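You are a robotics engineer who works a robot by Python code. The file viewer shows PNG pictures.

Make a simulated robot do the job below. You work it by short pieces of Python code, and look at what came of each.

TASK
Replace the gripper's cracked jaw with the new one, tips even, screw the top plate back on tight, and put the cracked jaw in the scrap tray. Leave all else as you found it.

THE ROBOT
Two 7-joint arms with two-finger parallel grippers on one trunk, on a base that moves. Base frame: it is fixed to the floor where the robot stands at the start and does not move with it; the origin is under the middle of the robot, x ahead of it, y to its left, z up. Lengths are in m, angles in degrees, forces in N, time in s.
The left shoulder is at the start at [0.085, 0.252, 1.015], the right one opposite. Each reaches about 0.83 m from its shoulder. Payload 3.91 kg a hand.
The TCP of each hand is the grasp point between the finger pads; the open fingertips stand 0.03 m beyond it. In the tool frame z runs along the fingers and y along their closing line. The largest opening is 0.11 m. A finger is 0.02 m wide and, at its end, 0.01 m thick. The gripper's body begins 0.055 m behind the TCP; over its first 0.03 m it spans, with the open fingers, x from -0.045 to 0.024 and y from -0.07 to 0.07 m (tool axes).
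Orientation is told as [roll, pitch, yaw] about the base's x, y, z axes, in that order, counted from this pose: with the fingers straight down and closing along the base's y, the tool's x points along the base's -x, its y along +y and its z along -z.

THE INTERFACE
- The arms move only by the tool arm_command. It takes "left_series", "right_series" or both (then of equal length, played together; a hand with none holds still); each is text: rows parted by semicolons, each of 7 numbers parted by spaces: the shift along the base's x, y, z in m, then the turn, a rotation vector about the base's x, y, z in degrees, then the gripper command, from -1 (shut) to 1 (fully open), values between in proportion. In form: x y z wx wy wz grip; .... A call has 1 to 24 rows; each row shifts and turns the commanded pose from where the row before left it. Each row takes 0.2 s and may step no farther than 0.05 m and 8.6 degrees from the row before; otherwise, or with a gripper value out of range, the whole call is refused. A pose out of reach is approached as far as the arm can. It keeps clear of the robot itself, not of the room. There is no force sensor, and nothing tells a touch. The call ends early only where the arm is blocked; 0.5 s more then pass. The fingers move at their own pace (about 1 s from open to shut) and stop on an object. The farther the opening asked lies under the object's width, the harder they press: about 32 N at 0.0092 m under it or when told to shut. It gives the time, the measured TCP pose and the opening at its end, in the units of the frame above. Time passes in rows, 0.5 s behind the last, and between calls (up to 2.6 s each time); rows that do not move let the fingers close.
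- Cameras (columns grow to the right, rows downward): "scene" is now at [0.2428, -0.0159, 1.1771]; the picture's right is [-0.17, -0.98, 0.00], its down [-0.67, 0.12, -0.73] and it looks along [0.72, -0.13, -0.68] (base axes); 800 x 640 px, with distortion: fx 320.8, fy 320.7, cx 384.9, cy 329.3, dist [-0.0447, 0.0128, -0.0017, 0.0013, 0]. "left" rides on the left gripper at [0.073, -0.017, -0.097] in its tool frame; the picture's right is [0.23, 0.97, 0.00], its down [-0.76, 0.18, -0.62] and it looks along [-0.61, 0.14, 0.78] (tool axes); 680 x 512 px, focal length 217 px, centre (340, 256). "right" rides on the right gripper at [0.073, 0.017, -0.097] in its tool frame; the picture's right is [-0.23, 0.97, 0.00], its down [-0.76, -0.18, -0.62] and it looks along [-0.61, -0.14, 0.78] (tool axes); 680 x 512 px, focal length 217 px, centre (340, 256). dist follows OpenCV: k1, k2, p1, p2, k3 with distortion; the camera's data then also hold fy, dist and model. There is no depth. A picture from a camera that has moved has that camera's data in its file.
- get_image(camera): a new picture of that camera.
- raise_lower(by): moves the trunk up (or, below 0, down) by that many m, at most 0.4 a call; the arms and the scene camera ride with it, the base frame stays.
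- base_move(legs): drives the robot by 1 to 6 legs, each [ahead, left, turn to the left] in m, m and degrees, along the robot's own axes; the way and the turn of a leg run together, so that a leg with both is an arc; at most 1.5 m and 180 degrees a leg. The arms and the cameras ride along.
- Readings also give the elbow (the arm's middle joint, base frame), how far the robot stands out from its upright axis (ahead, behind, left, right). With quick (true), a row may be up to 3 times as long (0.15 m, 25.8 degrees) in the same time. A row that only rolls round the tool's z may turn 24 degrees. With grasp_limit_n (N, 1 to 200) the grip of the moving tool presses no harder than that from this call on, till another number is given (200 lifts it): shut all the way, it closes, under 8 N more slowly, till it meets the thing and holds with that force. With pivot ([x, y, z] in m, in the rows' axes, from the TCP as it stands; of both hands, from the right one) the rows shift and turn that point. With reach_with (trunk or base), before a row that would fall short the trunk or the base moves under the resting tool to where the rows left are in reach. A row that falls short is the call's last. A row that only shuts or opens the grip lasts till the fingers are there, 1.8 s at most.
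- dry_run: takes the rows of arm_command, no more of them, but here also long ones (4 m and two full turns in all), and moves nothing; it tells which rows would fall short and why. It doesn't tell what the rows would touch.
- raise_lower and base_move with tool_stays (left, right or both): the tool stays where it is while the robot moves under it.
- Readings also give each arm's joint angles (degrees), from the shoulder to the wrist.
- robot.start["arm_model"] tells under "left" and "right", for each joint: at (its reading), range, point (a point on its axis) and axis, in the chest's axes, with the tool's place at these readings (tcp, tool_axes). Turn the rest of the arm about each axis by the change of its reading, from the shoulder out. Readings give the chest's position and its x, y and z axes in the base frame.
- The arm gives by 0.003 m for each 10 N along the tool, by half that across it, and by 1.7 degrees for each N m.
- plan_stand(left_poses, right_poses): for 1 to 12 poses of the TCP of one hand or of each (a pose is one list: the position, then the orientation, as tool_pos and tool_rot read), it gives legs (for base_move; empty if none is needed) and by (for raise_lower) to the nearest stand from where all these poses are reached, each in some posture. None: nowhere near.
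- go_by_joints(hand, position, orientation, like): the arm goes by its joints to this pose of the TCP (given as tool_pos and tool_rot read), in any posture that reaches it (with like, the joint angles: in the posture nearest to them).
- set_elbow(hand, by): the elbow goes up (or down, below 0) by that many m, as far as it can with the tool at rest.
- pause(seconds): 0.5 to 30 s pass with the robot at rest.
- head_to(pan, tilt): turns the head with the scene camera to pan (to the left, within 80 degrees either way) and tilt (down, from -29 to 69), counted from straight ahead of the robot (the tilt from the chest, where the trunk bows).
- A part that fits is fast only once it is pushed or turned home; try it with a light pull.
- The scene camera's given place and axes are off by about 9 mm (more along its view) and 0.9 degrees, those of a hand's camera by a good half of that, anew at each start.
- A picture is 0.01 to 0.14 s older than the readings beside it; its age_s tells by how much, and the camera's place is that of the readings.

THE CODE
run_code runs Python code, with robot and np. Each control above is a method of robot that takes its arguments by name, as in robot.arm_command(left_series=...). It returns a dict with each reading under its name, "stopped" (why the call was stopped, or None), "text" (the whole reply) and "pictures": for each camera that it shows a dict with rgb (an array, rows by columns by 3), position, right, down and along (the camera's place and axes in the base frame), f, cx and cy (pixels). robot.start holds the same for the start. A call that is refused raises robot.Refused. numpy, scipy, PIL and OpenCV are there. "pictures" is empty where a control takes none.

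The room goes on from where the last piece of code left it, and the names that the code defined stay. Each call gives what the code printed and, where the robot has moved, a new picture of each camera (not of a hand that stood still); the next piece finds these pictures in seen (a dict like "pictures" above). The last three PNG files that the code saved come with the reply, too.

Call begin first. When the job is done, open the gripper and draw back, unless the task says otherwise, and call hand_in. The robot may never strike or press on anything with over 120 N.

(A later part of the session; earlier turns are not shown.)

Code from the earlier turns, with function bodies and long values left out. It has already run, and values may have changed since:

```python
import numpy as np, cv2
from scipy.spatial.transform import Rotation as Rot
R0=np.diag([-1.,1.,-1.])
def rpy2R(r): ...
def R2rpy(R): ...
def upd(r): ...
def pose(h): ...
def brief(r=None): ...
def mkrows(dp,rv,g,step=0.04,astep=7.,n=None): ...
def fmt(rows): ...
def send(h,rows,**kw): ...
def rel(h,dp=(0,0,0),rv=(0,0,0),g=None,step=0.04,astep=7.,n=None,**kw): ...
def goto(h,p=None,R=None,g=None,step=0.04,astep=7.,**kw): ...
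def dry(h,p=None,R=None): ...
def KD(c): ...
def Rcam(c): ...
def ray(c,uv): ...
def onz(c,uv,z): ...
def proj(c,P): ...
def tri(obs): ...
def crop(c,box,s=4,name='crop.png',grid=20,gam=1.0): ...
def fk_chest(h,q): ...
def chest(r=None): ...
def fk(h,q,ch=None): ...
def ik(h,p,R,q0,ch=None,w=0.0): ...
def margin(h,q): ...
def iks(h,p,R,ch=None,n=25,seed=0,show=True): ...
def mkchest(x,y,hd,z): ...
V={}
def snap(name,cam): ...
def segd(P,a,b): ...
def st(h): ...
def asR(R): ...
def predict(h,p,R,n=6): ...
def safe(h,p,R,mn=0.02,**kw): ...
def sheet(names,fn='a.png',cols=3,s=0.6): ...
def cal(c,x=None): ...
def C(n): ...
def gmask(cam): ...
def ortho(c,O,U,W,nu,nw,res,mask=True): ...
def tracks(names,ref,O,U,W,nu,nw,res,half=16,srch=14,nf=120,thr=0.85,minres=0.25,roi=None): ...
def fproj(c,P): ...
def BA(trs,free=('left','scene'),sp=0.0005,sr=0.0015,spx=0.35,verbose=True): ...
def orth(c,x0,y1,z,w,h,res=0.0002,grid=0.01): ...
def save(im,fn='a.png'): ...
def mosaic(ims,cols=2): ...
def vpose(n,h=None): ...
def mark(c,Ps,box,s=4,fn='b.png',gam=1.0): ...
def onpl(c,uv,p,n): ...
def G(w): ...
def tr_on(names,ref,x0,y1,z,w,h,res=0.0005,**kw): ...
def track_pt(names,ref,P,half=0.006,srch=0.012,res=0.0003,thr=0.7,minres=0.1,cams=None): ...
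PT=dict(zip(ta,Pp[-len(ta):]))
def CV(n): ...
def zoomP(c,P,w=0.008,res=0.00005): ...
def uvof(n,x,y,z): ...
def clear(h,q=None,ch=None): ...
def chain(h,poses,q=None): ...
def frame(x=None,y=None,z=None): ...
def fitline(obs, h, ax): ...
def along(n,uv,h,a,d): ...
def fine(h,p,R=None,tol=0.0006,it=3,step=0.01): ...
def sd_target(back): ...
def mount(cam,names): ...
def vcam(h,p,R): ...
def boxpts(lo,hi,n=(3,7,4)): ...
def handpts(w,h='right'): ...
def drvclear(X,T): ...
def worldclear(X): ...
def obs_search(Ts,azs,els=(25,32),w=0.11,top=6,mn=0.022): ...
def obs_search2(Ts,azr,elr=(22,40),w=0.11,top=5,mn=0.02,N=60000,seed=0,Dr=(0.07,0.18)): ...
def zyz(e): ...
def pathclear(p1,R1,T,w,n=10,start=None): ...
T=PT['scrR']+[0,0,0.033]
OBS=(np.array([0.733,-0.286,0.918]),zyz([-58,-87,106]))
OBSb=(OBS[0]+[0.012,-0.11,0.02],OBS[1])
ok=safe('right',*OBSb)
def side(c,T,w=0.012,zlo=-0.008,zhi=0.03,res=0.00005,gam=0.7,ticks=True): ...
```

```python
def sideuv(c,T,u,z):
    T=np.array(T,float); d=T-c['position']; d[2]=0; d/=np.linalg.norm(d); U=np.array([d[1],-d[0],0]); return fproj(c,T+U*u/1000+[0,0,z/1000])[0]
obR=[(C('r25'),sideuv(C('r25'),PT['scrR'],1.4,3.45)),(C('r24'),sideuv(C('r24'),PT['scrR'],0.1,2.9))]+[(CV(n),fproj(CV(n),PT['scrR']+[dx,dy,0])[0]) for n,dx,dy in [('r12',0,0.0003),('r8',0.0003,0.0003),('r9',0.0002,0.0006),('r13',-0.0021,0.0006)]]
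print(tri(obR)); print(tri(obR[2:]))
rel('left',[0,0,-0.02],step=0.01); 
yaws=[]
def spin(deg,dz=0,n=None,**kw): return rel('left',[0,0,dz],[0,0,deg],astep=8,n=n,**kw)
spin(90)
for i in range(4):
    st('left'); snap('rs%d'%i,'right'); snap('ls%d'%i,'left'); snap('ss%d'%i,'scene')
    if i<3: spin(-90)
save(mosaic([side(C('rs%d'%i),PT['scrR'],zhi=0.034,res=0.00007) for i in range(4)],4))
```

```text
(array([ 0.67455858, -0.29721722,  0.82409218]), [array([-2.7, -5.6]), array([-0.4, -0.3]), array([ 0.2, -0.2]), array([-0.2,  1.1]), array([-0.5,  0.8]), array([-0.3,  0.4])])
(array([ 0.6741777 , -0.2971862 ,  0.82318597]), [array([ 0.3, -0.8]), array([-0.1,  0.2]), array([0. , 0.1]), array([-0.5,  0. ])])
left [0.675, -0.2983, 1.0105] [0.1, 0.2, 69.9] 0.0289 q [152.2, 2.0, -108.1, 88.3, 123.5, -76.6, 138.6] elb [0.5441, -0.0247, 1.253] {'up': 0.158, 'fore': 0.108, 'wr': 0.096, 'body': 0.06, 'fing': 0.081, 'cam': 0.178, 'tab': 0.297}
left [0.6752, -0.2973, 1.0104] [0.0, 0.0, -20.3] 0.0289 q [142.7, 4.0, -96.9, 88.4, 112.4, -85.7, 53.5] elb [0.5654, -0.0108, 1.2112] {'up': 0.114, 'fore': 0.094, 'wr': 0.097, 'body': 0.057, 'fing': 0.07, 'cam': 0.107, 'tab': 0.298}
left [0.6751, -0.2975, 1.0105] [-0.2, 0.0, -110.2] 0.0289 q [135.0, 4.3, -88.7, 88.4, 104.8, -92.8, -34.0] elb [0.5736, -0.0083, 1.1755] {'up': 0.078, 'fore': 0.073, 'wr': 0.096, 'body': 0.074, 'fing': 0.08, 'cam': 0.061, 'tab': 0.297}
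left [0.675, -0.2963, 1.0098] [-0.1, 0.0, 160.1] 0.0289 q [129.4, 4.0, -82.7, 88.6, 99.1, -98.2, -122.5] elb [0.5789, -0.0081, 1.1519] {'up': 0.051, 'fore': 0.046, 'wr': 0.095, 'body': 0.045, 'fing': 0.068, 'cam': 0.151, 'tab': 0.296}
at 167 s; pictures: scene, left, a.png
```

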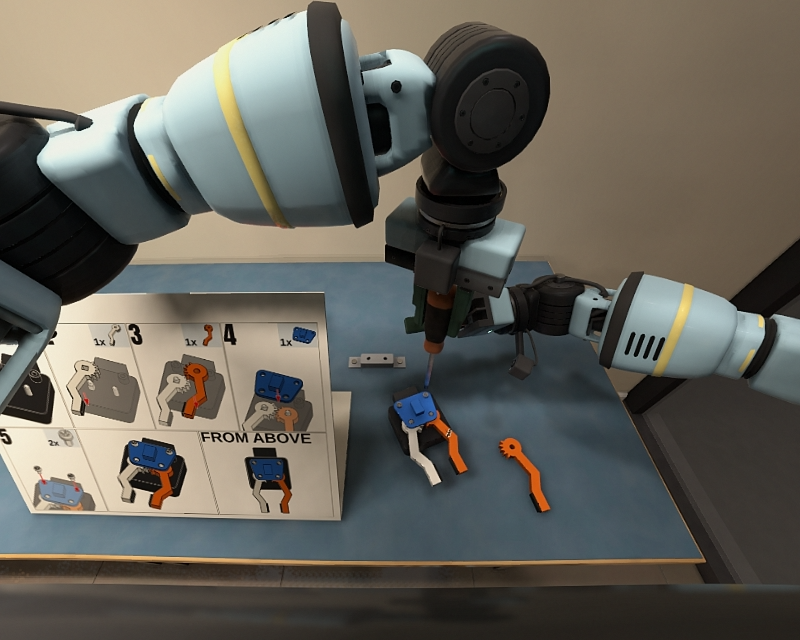

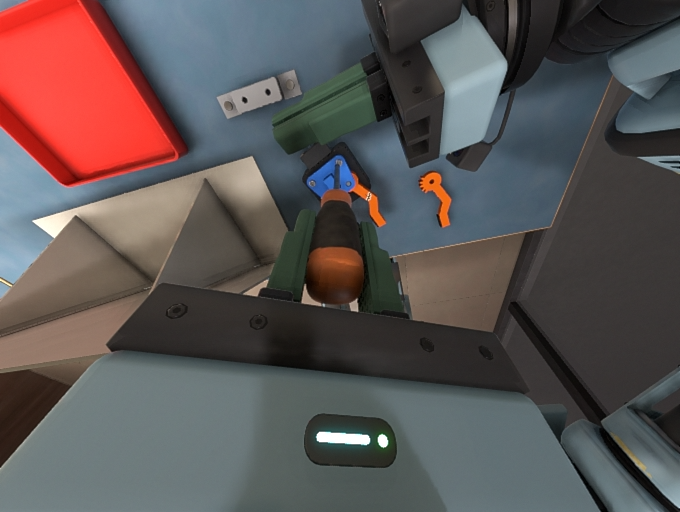

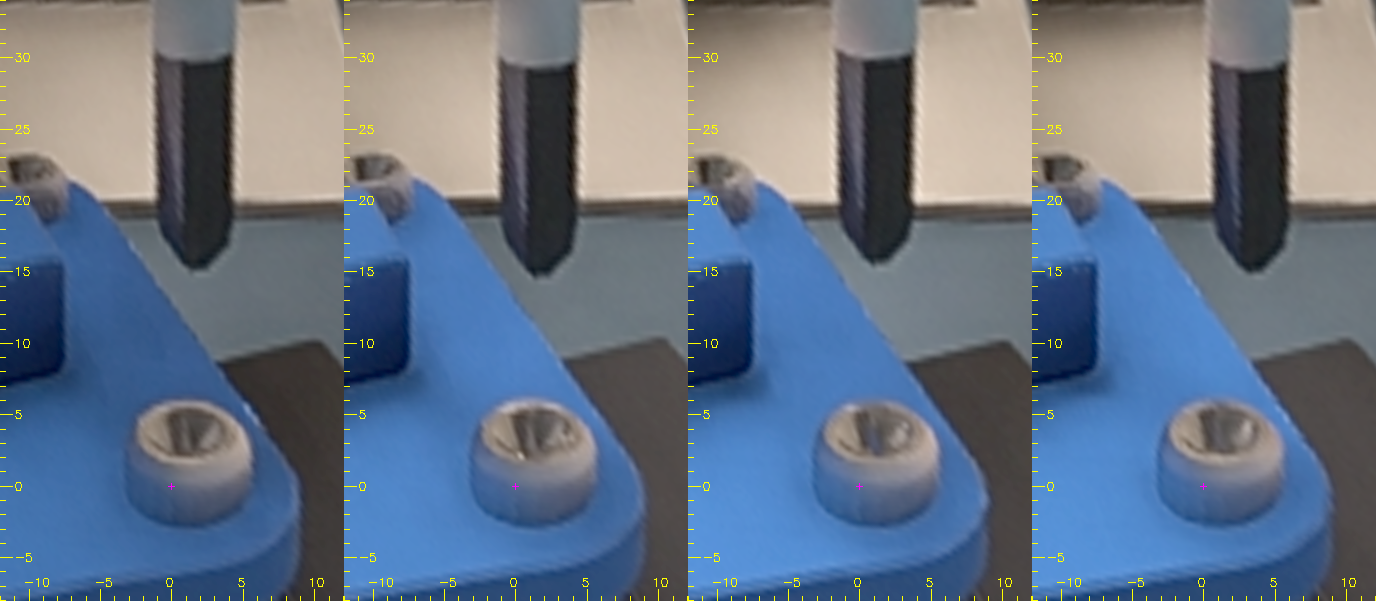

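```python
SR=np.array([0.6744,-0.2972,0.824]); SL=np.array([0.6522,-0.2589,0.824])
save(mosaic([side(C('ss%d'%i),SR,zhi=0.04,zlo=-0.012,res=0.0001) for i in range(4)]+[side(C('ls%d'%i),SR,zhi=0.04,zlo=-0.012,res=0.0001) for i in range(4)],4),'b.png')
r=upd(robot.set_elbow(hand='left',by=0.05)); st('left')
```

```text
left [0.675, -0.2963, 1.0103] [-0.1, 0.0, 160.0] 0.0289 q [138.7, 4.3, -93.6, 88.6, 108.6, -88.4, -124.9] elb [0.5672, -0.0098, 1.1992] {'up': 0.1, 'fore': 0.089, 'wr': 0.096, 'body': 0.045, 'fing': 0.068, 'cam': 0.152, 'tab': 0.297}
at 168 s; pictures: scene, b.png
```

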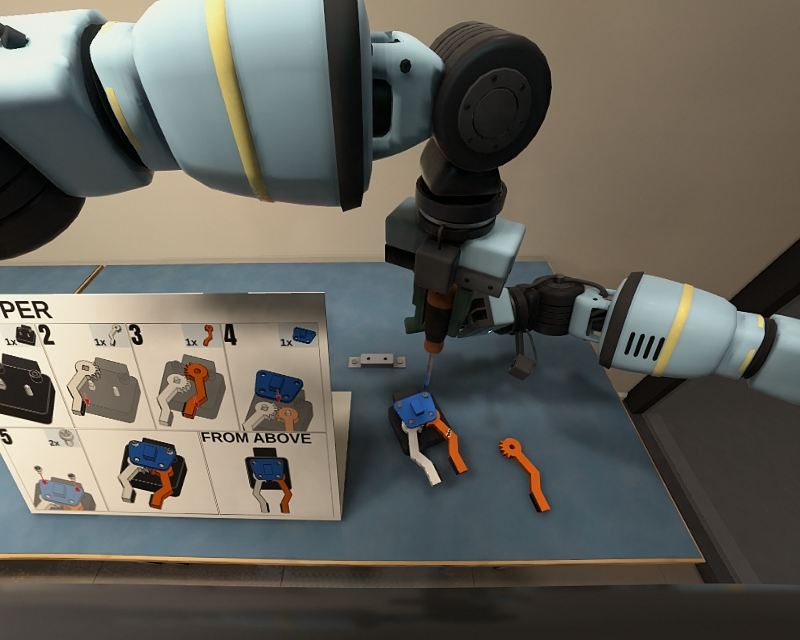

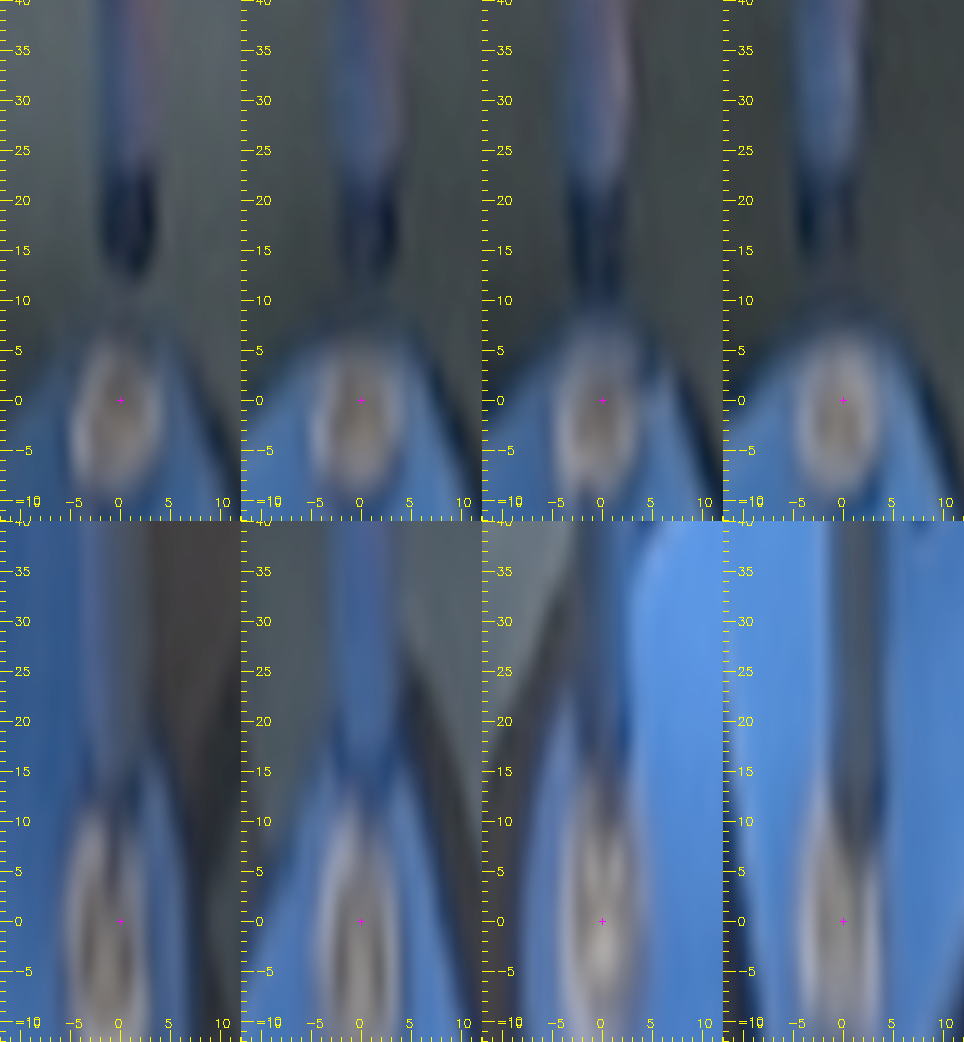

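```python
cnt=[0]
def look(tag=None,cams=('right',)):
    cnt[0]+=1; tag=tag or 'v%d'%cnt[0]
    for cam in cams: snap(tag+cam[0],cam)
    return tag
def label(im,t): return cv2.putText(im.copy(),t,(40,14),0,0.45,(0,255,0),1)
def strip(tags,T,cam='r',fn='a.png',cols=6,w=0.009,zlo=-0.008,zhi=0.02,res=0.00007,gam=0.7):
    save(mosaic([label(side(C(t+cam),T,w=w,zlo=zlo,zhi=zhi,res=res,gam=gam),t) for t in tags],min(cols,len(tags))),fn)
A3=('right','left','scene')
tg=[]
rel('left',[-0.0015,-0.0008,-0.008],step=0.004); tg.append(look(cams=A3)); st('left')
rel('left',[0,0,-0.003],step=0.002); tg.append(look(cams=A3)); st('left')
strip(tg,SR); save(mosaic([side(C(t+k),SR,zhi=0.04,zlo=-0.012,res=0.0001) for t in tg for k in 'sl'],4),'b.png')
```

```text
left [0.6743, -0.2982, 1.0016] [-0.1, 0.0, 160.1] 0.0289 q [137.9, 4.2, -94.0, 89.1, 107.7, -87.8, -124.3] elb [0.5723, -0.0088, 1.1945] {'up': 0.095, 'fore': 0.082, 'wr': 0.092, 'body': 0.042, 'fing': 0.069, 'cam': 0.149, 'tab': 0.289}
left [0.6743, -0.299, 0.9986] [-0.1, 0.0, 160.1] 0.0289 q [137.6, 4.2, -94.1, 89.5, 107.5, -87.6, -124.0] elb [0.5701, -0.0077, 1.1943] {'up': 0.094, 'fore': 0.079, 'wr': 0.091, 'body': 0.041, 'fing': 0.068, 'cam': 0.148, 'tab': 0.286}
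at 170 s; pictures: scene, left, a.png, b.png
```

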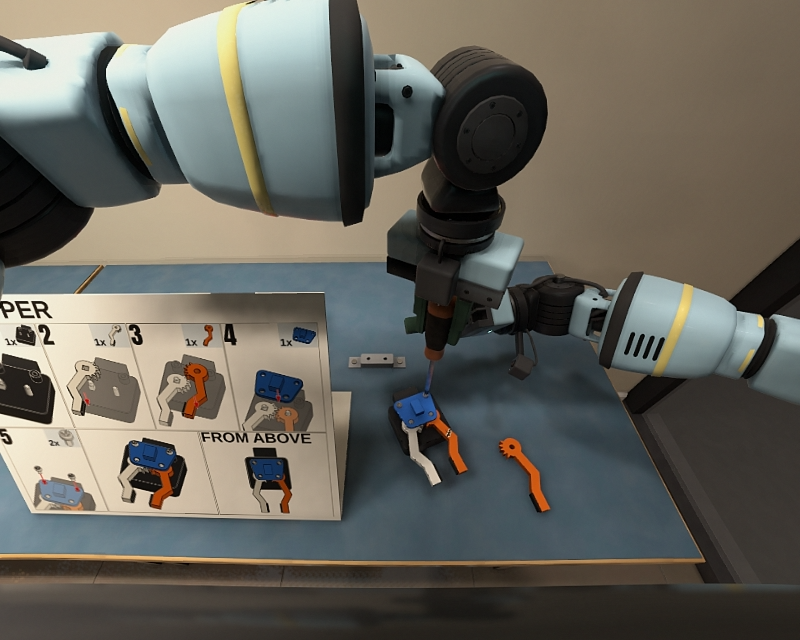

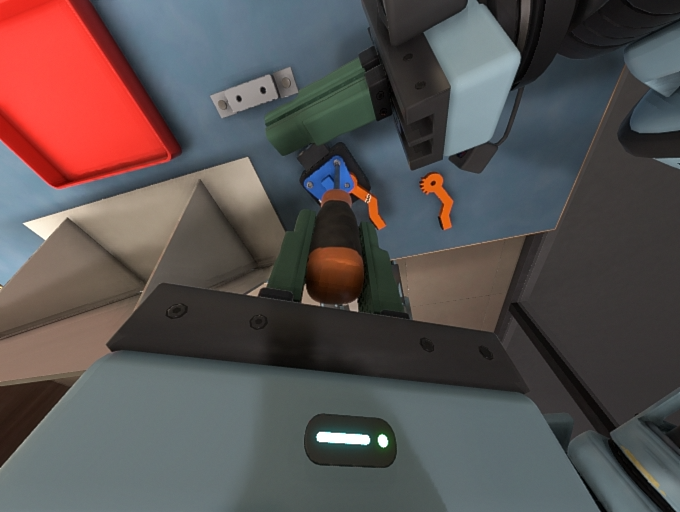

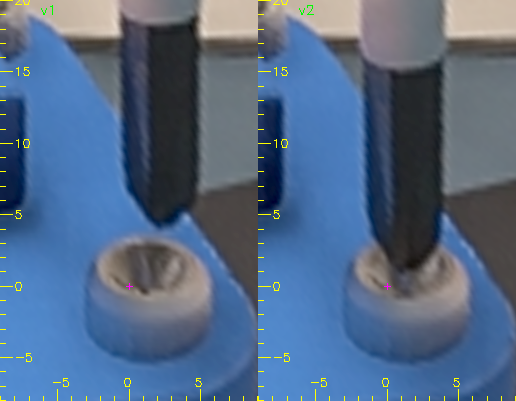

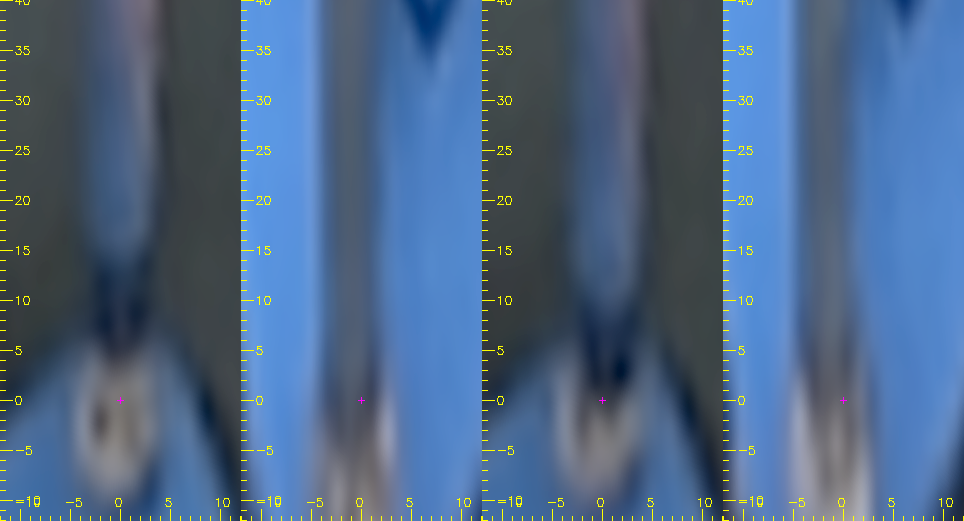

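```python
RES=0.0001
def sidemm(n,T,w=0.02,zlo=-0.014,zhi=0.045): return side(C(n),T,w=w,zlo=zlo,zhi=zhi,res=RES,gam=1,ticks=False).astype(np.float32)
def boxpx(b,w=0.02,zhi=0.045):
    u0,u1,z0,z1=b; return slice(int(round((zhi*1000-z1)*10)),int(round((zhi*1000-z0)*10))),slice(int(round((u0+w*1000)*10)),int(round((u1+w*1000)*10)))
def match(im,ref,b,su=3,sz=(-3,3)):
    T=ref[boxpx(b)]; W=im[boxpx((b[0]-su,b[1]+su,b[2]+sz[0],b[3]+sz[1]))]
    r=cv2.matchTemplate(W,T,cv2.TM_CCOEFF_NORMED); j,i=np.unravel_index(r.argmax(),r.shape)
    return np.array([i/10-su,sz[1]-j/10]),round(float(r.max()),2)
def shaft(im,u0=0,zr=(8,40)):
    g=im.mean(2); 
    # dark bit: find its upper boundary and centre
    best=None
    k=np.r_[np.ones(15),-np.ones(15)][:,None]/15
    D=cv2.filter2D(cv2.blur(g,(36,1)),-1,k); dark=cv2.blur(g,(44,60)); dark=np.roll(dark,-35,0)
    sc=D/(dark+15); sy,sx=boxpx((u0-5,u0+5,zr[0],zr[1])); W=sc[sy,sx]; j,i=np.unravel_index(W.argmax(),W.shape); Y,X=j+sy.start,i+sx.start
    prof=g[Y+12:Y+45].mean(0); gr=np.gradient(cv2.GaussianBlur(prof[None],(0,0),1.5)[0])
    sc2=[-gr[x-28]+gr[x+28] + 0.5*(-gr[x-29]+gr[x+29]-gr[x-27]+gr[x+27]) for x in range(X-18,X+19)]; Xc=X-18+int(np.argmax(sc2))
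    col=g[Y-20:Y+21,Xc-12:Xc+13].mean(1); gz=-np.gradient(cv2.GaussianBlur(col[None],(0,0),2)[0]); Yc=Y-20+int(gz.argmax())
    return np.array([Xc/10-20,45-Yc/10])
REF={'R':dict(T=SR,ref=sidemm('v1r',SR),plate=(5.8,13,-10,0),knob=(-12,-4,2,9),head=(-3.6,6.4,-6,-0.5))}
def meas(tag,k='R',pr=True):
    r=REF[k]; im=sidemm(tag+'r',r['T']); d,s=match(im,r['ref'],r['plate']); dk,sk=match(im,r['ref'],r['knob']); sh=shaft(im)-d
    hd,s2=match(im,r['ref'],r['head'],sz=(-3,14))
    if pr: print(tag,'bit u,z',sh.round(1),'| head',(hd-d).round(1),s2,'| plate',d.round(1),s,'knob',dk.round(1),sk,'| z',V[tag+'r']['rd']['left_tool_pos'],V[tag+'r']['rd']['left_tool_rot'])
    return sh,hd-d
for t in tg: meas(t)
rel('left',[0,0.0003,-0.001]); tg.append(look()); meas(tg[-1])
for i in range(3):
    rel('left',[0,0,-0.001]); tg.append(look()); meas(tg[-1])
strip(tg,SR)
```

```text
v1 bit u,z [ 2.2 18.3] | head [0. 0.] 1.0 | plate [0. 0.] 1.0 knob [0. 0.] 1.0 | z [0.6743, -0.2982, 1.0016] [-0.1, 0.0, 160.1]
v2 bit u,z [ 1.1 15.3] | head [0. 0.] 0.98 | plate [ 0.  -0.1] 1.0 knob [0. 0.] 1.0 | z [0.6743, -0.299, 0.9986] [-0.1, 0.0, 160.1]
v3 bit u,z [ 1.2 14.5] | head [0. 0.] 0.97 | plate [ 0.  -0.1] 0.99 knob [0. 0.] 1.0 | z [0.673, -0.298, 0.997] [-0.1, 0.0, 160.1]
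v4 bit u,z [ 2.1 14.3] | head [0. 0.] 0.98 | plate [ 0.  -0.1] 0.99 knob [0. 0.] 1.0 | z [0.6743, -0.2967, 0.9974] [0.0, 0.0, 160.0]
v5 bit u,z [ 1.7 14. ] | head [0. 0.] 0.98 | plate [ 0.  -0.1] 1.0 knob [ 0.  -0.1] 1.0 | z [0.6739, -0.2968, 0.9972] [0.0, 0.0, 160.1]
v6 bit u,z [ 1.3 13.3] | head [ 0.  -0.2] 0.97 | plate [0. 0.] 0.99 knob [0. 0.] 1.0 | z [0.6738, -0.297, 0.9969] [0.0, -0.1, 160.1]
at 172 s; pictures: scene, a.png
```

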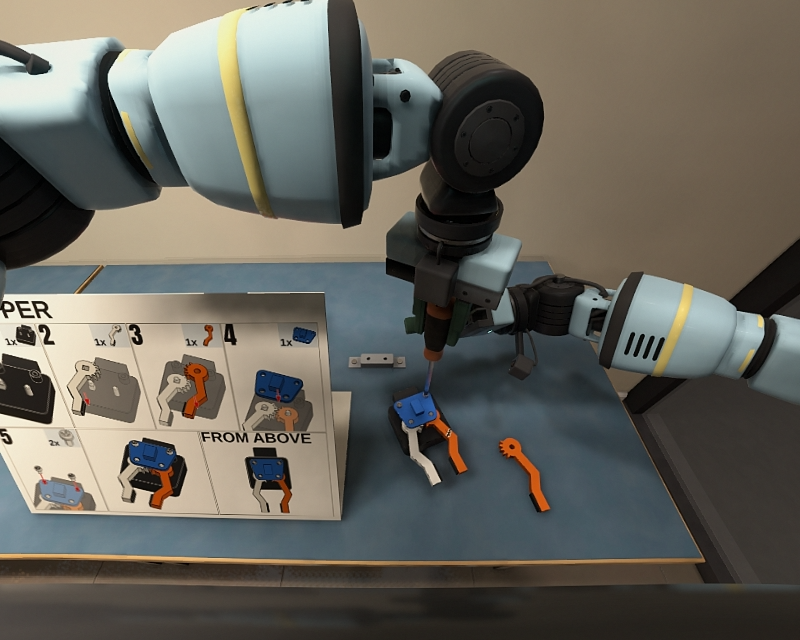

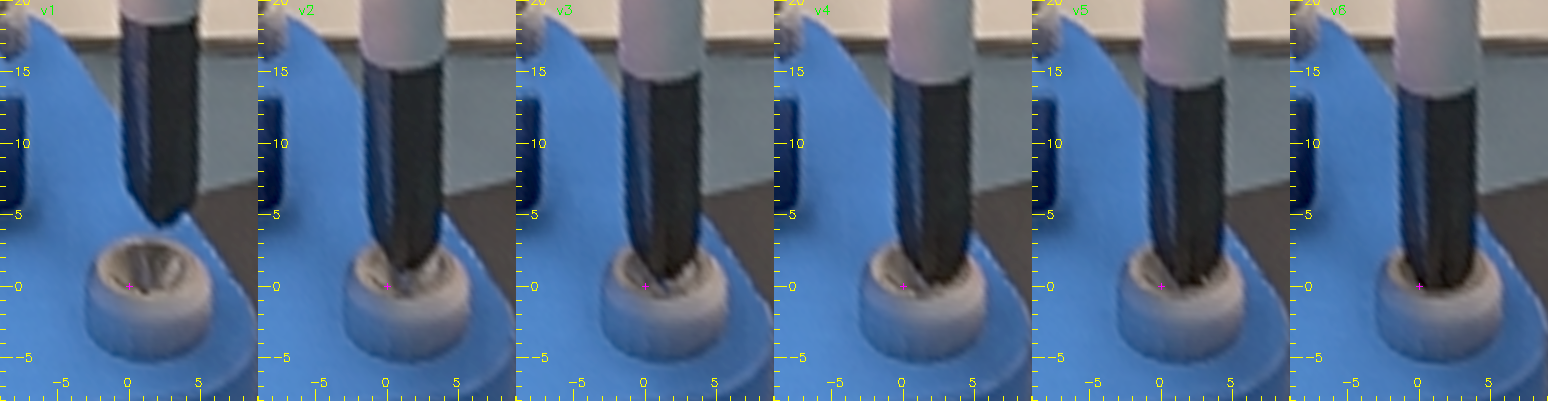

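```python
tg=[]
for i in range(3):
    rel('left',[0,0,-0.001]); tg.append(look()); meas(tg[-1])
r=upd(robot.pause(seconds=1.5)); tg.append(look()); meas(tg[-1])
strip(tg,SR); print(r['text'])
```

```text
v7 bit u,z [ 1.3 13.3] | head [ 0.  -0.1] 0.98 | plate [ 0.  -0.1] 0.99 knob [0. 0.] 1.0 | z [0.6736, -0.2971, 0.9969] [0.0, 0.0, 160.1]
v8 bit u,z [ 1.3 13.3] | head [0.1 0. ] 0.99 | plate [-0.1  0. ] 0.99 knob [-0.1  0.1] 0.99 | z [0.6736, -0.2971, 0.9968] [0.0, 0.0, 160.0]
v9 bit u,z [ 1.2 13.4] | head [0. 0.] 0.98 | plate [-0.1 -0.1] 0.99 knob [-0.2  0. ] 0.99 | z [0.6733, -0.2967, 0.9968] [0.1, 0.0, 160.1]
v10 bit u,z [ 1.3 13.2] | head [ 0.1 -0.1] 0.97 | plate [-0.5  0.4] 1.0 knob [-0.5  0.3] 1.0 | z [0.6726, -0.2972, 0.9968] [-0.1, -0.1, 160.2]
clock: 174.6
left_tool_pos: [0.6726, -0.2972, 0.9968]
left_tool_rot: [-0.1, -0.1, 160.2]
left_opening: 0.0289
left_joint angles: [137.2, 4.4, -94.1, 89.7, 107.2, -87.5, -124.1]
left_elbow: [0.5708, -0.005, 1.1916]
right_tool_pos: [0.7333, -0.2858, 0.9174]
right_tool_rot: [86.8, -32.1, 17.7]
right_opening: 0.0023
right_joint angles: [103.9, 41.4, -95.3, 90.0, -1.6, 48.0, 128.9]
right_elbow: [0.6138, -0.7068, 1.018]
trunk travel left (down, up): [-0.358, 0.156]
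robot x, y, heading: [0.2196, -0.3091, 8.6]
stands out: [0.591, 0.304, 0.317, 0.52]
chest position: [0.2738, -0.3003, 1.1049]
chest axes: [[0.8559, 0.1257, -0.5017], [-0.1453, 0.9894, -0.0001], [0.4964, 0.073, 0.865]]
head pan, tilt: [0.0, 49.9]
at 175 s; pictures: scene, a.png
```

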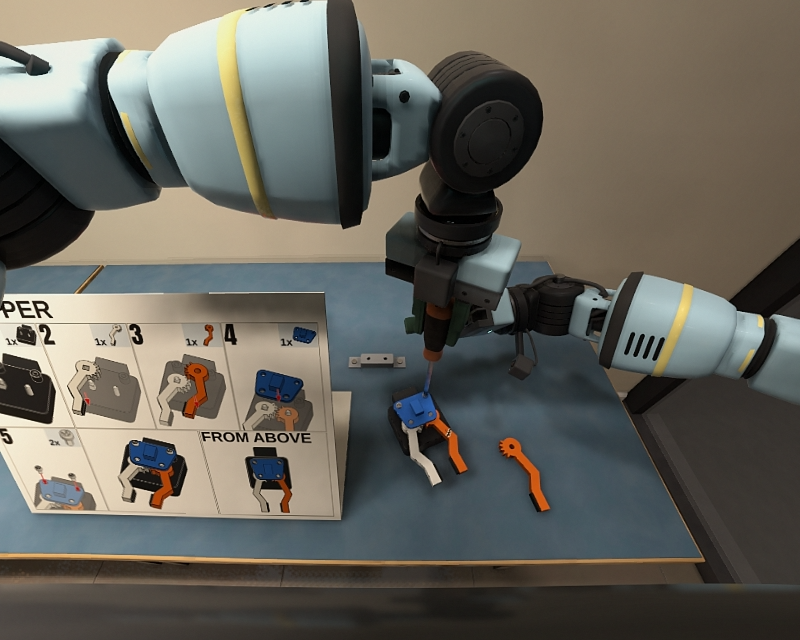

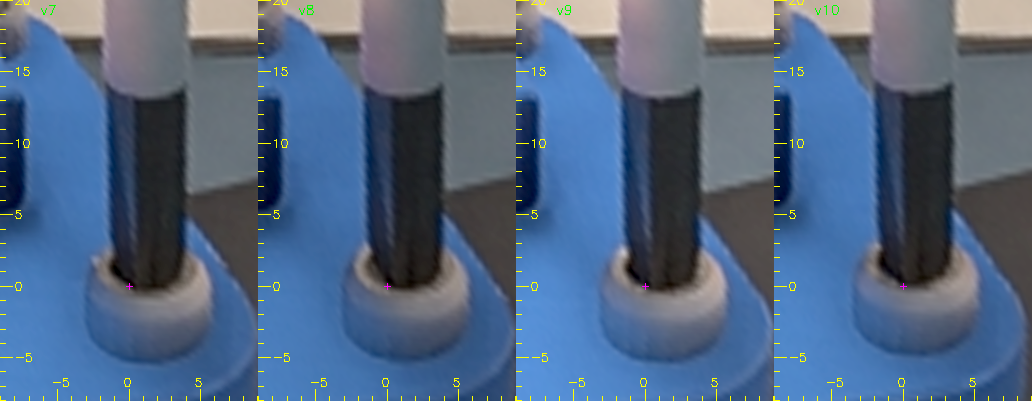

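```python
def imshift(n0,n1,box):
    x0,y0,x1,y1=box
    a=cv2.cvtColor(V[n0]['rgb'],cv2.COLOR_RGB2GRAY).astype(np.float32); b=cv2.cvtColor(V[n1]['rgb'],cv2.COLOR_RGB2GRAY).astype(np.float32)
    W=np.array([[1,0,x0],[0,1,y0]],np.float32)
    try: cc,W=cv2.findTransformECC(a[y0:y1,x0:x1],b,W,cv2.MOTION_TRANSLATION,(3,100,1e-6),None,3)
    except cv2.error: return None
    return (W[:,2]-[x0,y0]).round(2)
for t in ['v6','v8','v9','v10']:
    print(t,'holder',imshift('v2r',t+'r',(125,170,220,235)),'tray',imshift('v2r',t+'r',(228,140,295,252)),'base',imshift('v2r',t+'r',(85,80,150,130)),'plate',imshift('v2r',t+'r',(110,5,200,40)),V[t+'r']['position'])
```

```text
v6 holder [-0.07  0.06] tray [-0.03 -0.01] base [-0.02  0.26] plate [-0.34 -0.01] [ 0.6942 -0.3981  0.8982]
v8 holder [-0.31  0.33] tray [-0.14  0.13] base [-0.29  0.89] plate [-0.84  0.51] [ 0.6938 -0.398   0.8984]
v9 holder [-0.37  0.47] tray [-0.24  0.22] base [-0.13  1.09] plate [-0.61  1.06] [ 0.6937 -0.3981  0.8983]
v10 holder [-0.39  0.36] tray [-0.22  0.13] base [ 1.31 -0.2 ] plate [ 0.24 -0.19] [ 0.6938 -0.3981  0.8984]
at 175 s; pictures: none, as the robot has not moved
```

```python
rel('left',[0,0,0.002]); tg=[look(cams=A3)]; meas(tg[-1])
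for i in range(3):
    spin(8); tg.append(look(cams=A3)); meas(tg[-1]); print('   base',imshift('v2r',tg[-1]+'r',(85,80,150,130)),'holder',imshift('v2r',tg[-1]+'r',(125,170,220,235)),'tips(scene)',imshift('v2s',tg[-1]+'s',(410,445,475,492)),'newjaw',imshift('v2s',tg[-1]+'s',(495,430,560,520)))
strip(tg,SR,w=0.012)
```

```text
v11 bit u,z [ 1.3 13.2] | head [ 0.1 -0.1] 0.97 | plate [-0.5  0.5] 0.99 knob [-0.5  0.4] 1.0 | z [0.6728, -0.2973, 0.9968] [-0.1, -0.2, 160.1]
v12 bit u,z [ 1.3 13.3] | head [0.1 0. ] 0.96 | plate [-0.5  0.4] 0.99 knob [-0.5  0.3] 1.0 | z [0.6725, -0.297, 0.9955] [-0.1, 0.1, 167.8]
   base [ 2.05 -0.12] holder [-0.08  0.41] tips(scene) [0.11 0.05] newjaw [-0.59 -0.21]
v13 bit u,z [ 1.3 13.3] | head [ 0.1 -0.1] 0.97 | plate [-0.6  0.5] 0.99 knob [-0.6  0.4] 1.0 | z [0.6728, -0.2969, 0.9955] [0.0, 0.1, 176.1]
   base [ 1.49 -0.64] holder [-0.41  0.23] tips(scene) [0.17 0.04] newjaw [-0.57 -0.18]
v14 bit u,z [ 1.3 13.2] | head [ 0.1 -0.2] 0.96 | plate [-0.6  0.4] 0.99 knob [-0.6  0.3] 0.99 | z [0.6728, -0.2967, 0.9955] [0.1, 0.0, -176.0]
   base [ 0.64 -1.47] holder [-0.95 -0.31] tips(scene) [0.67 0.04] newjaw [ 0.77 -0.26]
at 177 s; pictures: scene, left, a.png
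```

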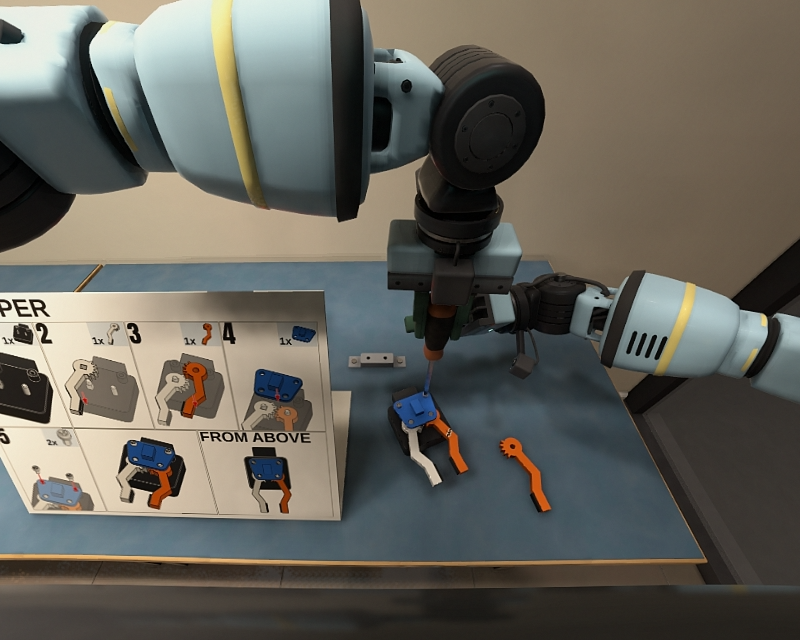

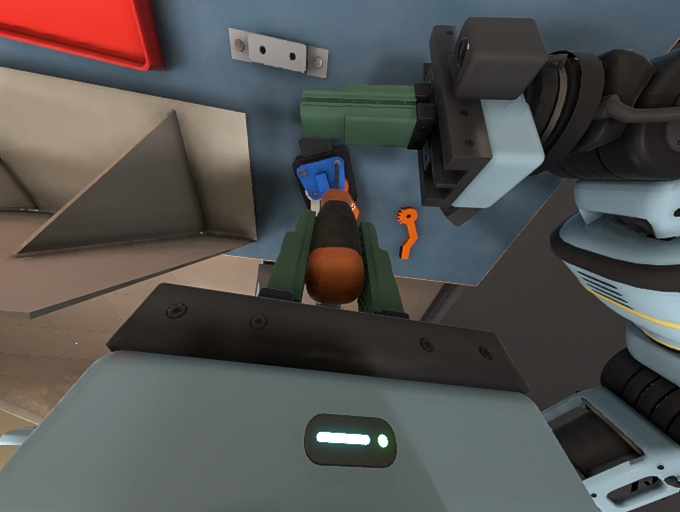

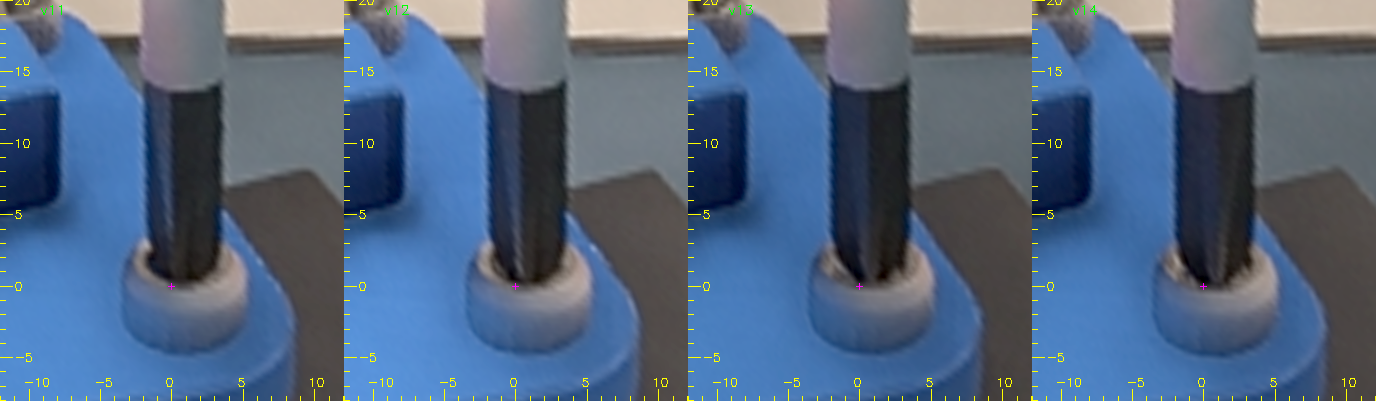

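```python
def asm(tag,ref='v2'):
    a=imshift(ref+'s',tag+'s',(410,445,475,492)); b=imshift(ref+'s',tag+'s',(495,430,560,520))
    return None if a is None or b is None else (a-b).round(1)
tg=[]
for i in range(6):
    spin(16); tg.append(look(cams=A3)); meas(tg[-1]); d=asm(tg[-1]); print('   asm',d)
    if d is None or np.abs(d).max()>2.5: break
strip(tg,SR); st('left')
```

```text
v15 bit u,z [ 1.4 12.4] | head [0.1 0. ] 0.96 | plate [-0.5  0.4] 0.99 knob [-0.6  0.2] 0.99 | z [0.6734, -0.2976, 0.995] [-0.1, 0.0, -159.9]
   asm [-0.2  0.2]
v16 bit u,z [ 1.9 12.3] | head [0.1 0.1] 0.96 | plate [-0.7  0.6] 0.97 knob [-0.7  0.5] 0.99 | z [0.6735, -0.2973, 0.995] [-0.1, -0.1, -144.3]
   asm [0.8 0.2]
v17 bit u,z [ 1.  12.4] | head [0.2 0.1] 0.94 | plate [-0.9  0.6] 0.96 knob [-0.9  0.5] 0.99 | z [0.673, -0.2976, 0.995] [-0.1, 0.2, -128.1]
   asm [0.6 0.3]
v18 bit u,z [ 1.5 12.4] | head [0.1 0.1] 0.93 | plate [-1.   0.9] 0.95 knob [-1.1  0.7] 0.99 | z [0.6737, -0.2969, 0.9959] [0.0, 0.1, -112.1]
   asm [1.2 0.4]
v19 bit u,z [ 1.5 12.3] | head [0. 0.] 0.92 | plate [-1.2  0.9] 0.96 knob [-1.3  0.8] 0.99 | z [0.6755, -0.2969, 0.9952] [-0.1, 0.1, -96.0]
   asm [0.9 0.5]
v20 bit u,z [ 1.5 12.2] | head [0.1 0. ] 0.92 | plate [-1.1  1. ] 0.98 knob [-1.1  0.8] 0.97 | z [0.6749, -0.2984, 0.9955] [0.0, 0.5, -79.9]
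   asm [0.9 0.5]
left [0.6749, -0.2984, 0.9955] [0.0, 0.5, -79.9] 0.0289 q [148.4, 2.0, -106.9, 89.2, 119.2, -77.0, -8.8] elb [0.5514, -0.024, 1.2421] {'up': 0.145, 'fore': 0.095, 'wr': 0.09, 'body': 0.094, 'fing': 0.114, 'cam': 0.044, 'tab': 0.283}
at 182 s; pictures: scene, left, a.png
```

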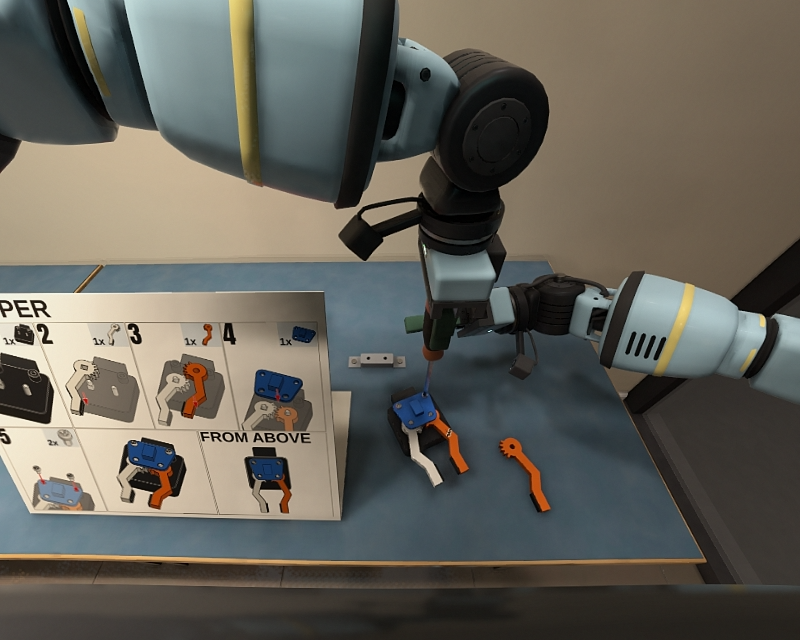

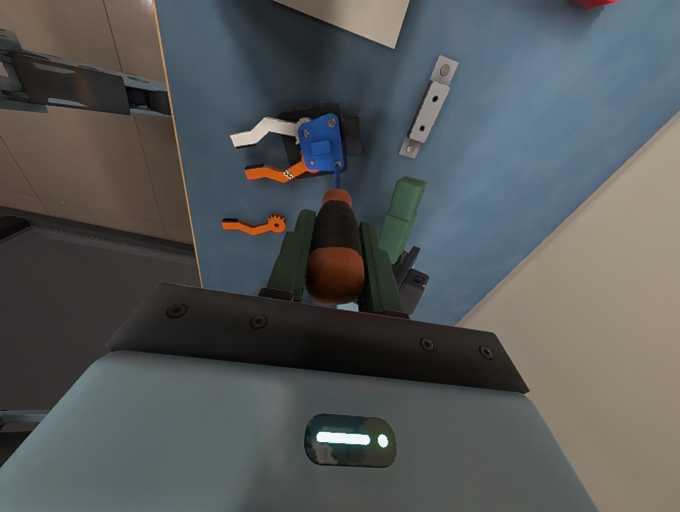

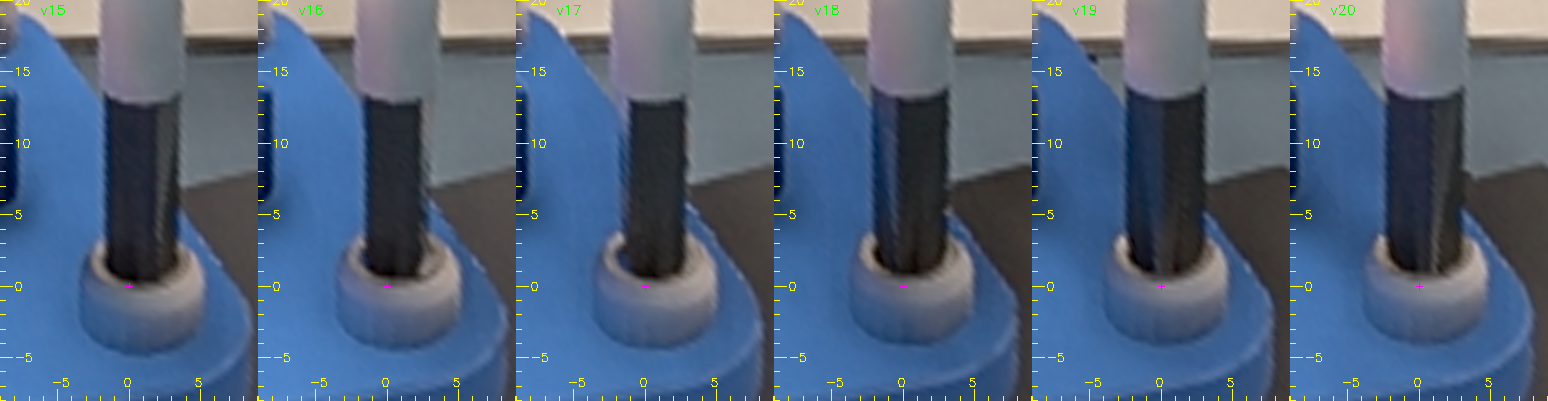

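```python
tg=[]
for i in range(5):
    spin(30); tg.append(look(cams=A3)); meas(tg[-1]); d=asm(tg[-1],'v20'); print('   asm',d)
    if d is None or np.abs(d).max()>2.5: break
strip(tg,SR); st('left')
```

```text
v21 bit u,z [ 0.4 12.3] | head [ 0.  -0.1] 0.9 | plate [-1.2  0.9] 0.98 knob [-1.3  0.7] 0.98 | z [0.6739, -0.2971, 0.9963] [0.3, 0.4, -50.0]
   asm [0.4 0.3]
v22 bit u,z [ 1.4 12.3] | head [ 0.  -0.1] 0.94 | plate [-1.3  0.9] 0.98 knob [-1.3  0.7] 0.98 | z [0.6739, -0.2969, 0.9963] [0.5, 0.2, -20.1]
   asm [0.5 0.4]
v23 bit u,z [ 1.5 12.4] | head [ 0. -0.] 0.92 | plate [-1.5  0.7] 0.98 knob [-1.5  0.5] 0.99 | z [0.6737, -0.2964, 0.9954] [0.2, 0.1, 10.0]
   asm [0.7 0.5]
v24 bit u,z [ 0.5 12.7] | head [0.  0.1] 0.91 | plate [-1.5  0.5] 0.96 knob [-1.6  0.5] 0.99 | z [0.6738, -0.2965, 0.9955] [0.4, 0.1, 39.7]
   asm [0.3 0.4]
v25 bit u,z [ 1.3 12.8] | head [-0.1  0.1] 0.87 | plate [-0.8 -0.1] 0.95 knob [-0.9  0.2] 0.98 | z [0.6745, -0.2981, 0.9954] [0.2, 0.0, 70.0]
   asm [ 0.6 -0. ]
left [0.6745, -0.2981, 0.9954] [0.2, 0.0, 70.0] 0.0289 q [153.5, 0.4, -113.0, 89.4, 125.8, -71.8, 137.7] elb [0.5379, -0.032, 1.2672] {'up': 0.169, 'fore': 0.103, 'wr': 0.09, 'body': 0.057, 'fing': 0.08, 'cam': 0.175, 'tab': 0.282}
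at 189 s; pictures: scene, left, a.png
```

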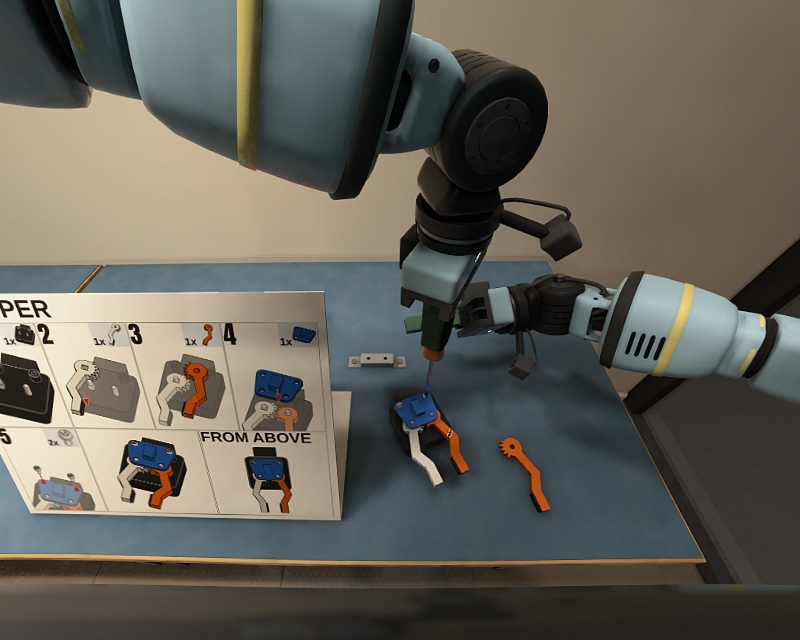

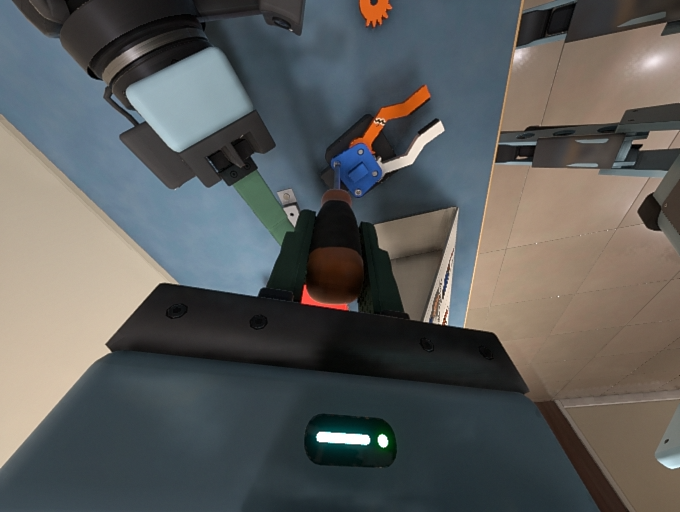

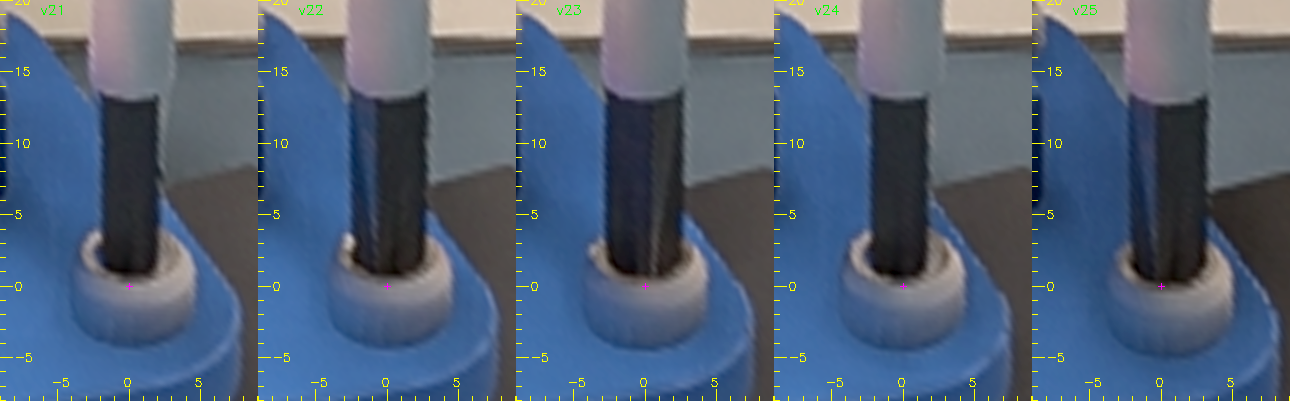

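```python
tg=[]
rel('left',[0,0,0.008],step=0.003); tg.append(look()); meas(tg[-1])
spin(-270); tg.append(look(cams=A3)); meas(tg[-1]); st('left')
strip(['v1']+tg,SR,w=0.012,res=0.00005); save(mosaic([side(C(tg[-1]+k),SR,zhi=0.04,zlo=-0.012,res=0.0001) for k in 'sl'],2),'b.png')
```

```text
v26 bit u,z [ 2.1 19.6] | head [-0.2  0.2] 0.92 | plate [-0.3 -1. ] 0.95 knob [-0.5 -0.4] 0.96 | z [0.6746, -0.298, 1.0018] [0.0, 0.3, 70.1]
v27 bit u,z [ 2.  19.4] | head [0.  0.1] 0.97 | plate [-0.4 -0.9] 0.99 knob [-0.6 -0.7] 0.99 | z [0.675, -0.2974, 1.0014] [-0.1, 0.0, 159.8]
left [0.675, -0.2974, 1.0014] [-0.1, 0.0, 159.8] 0.0289 q [130.9, 4.3, -86.1, 89.4, 100.7, -94.7, -122.6] elb [0.5782, -0.0065, 1.1603] {'up': 0.059, 'fore': 0.054, 'wr': 0.092, 'body': 0.042, 'fing': 0.068, 'cam': 0.149, 'tab': 0.288}
at 197 s; pictures: scene, left, a.png, b.png
```

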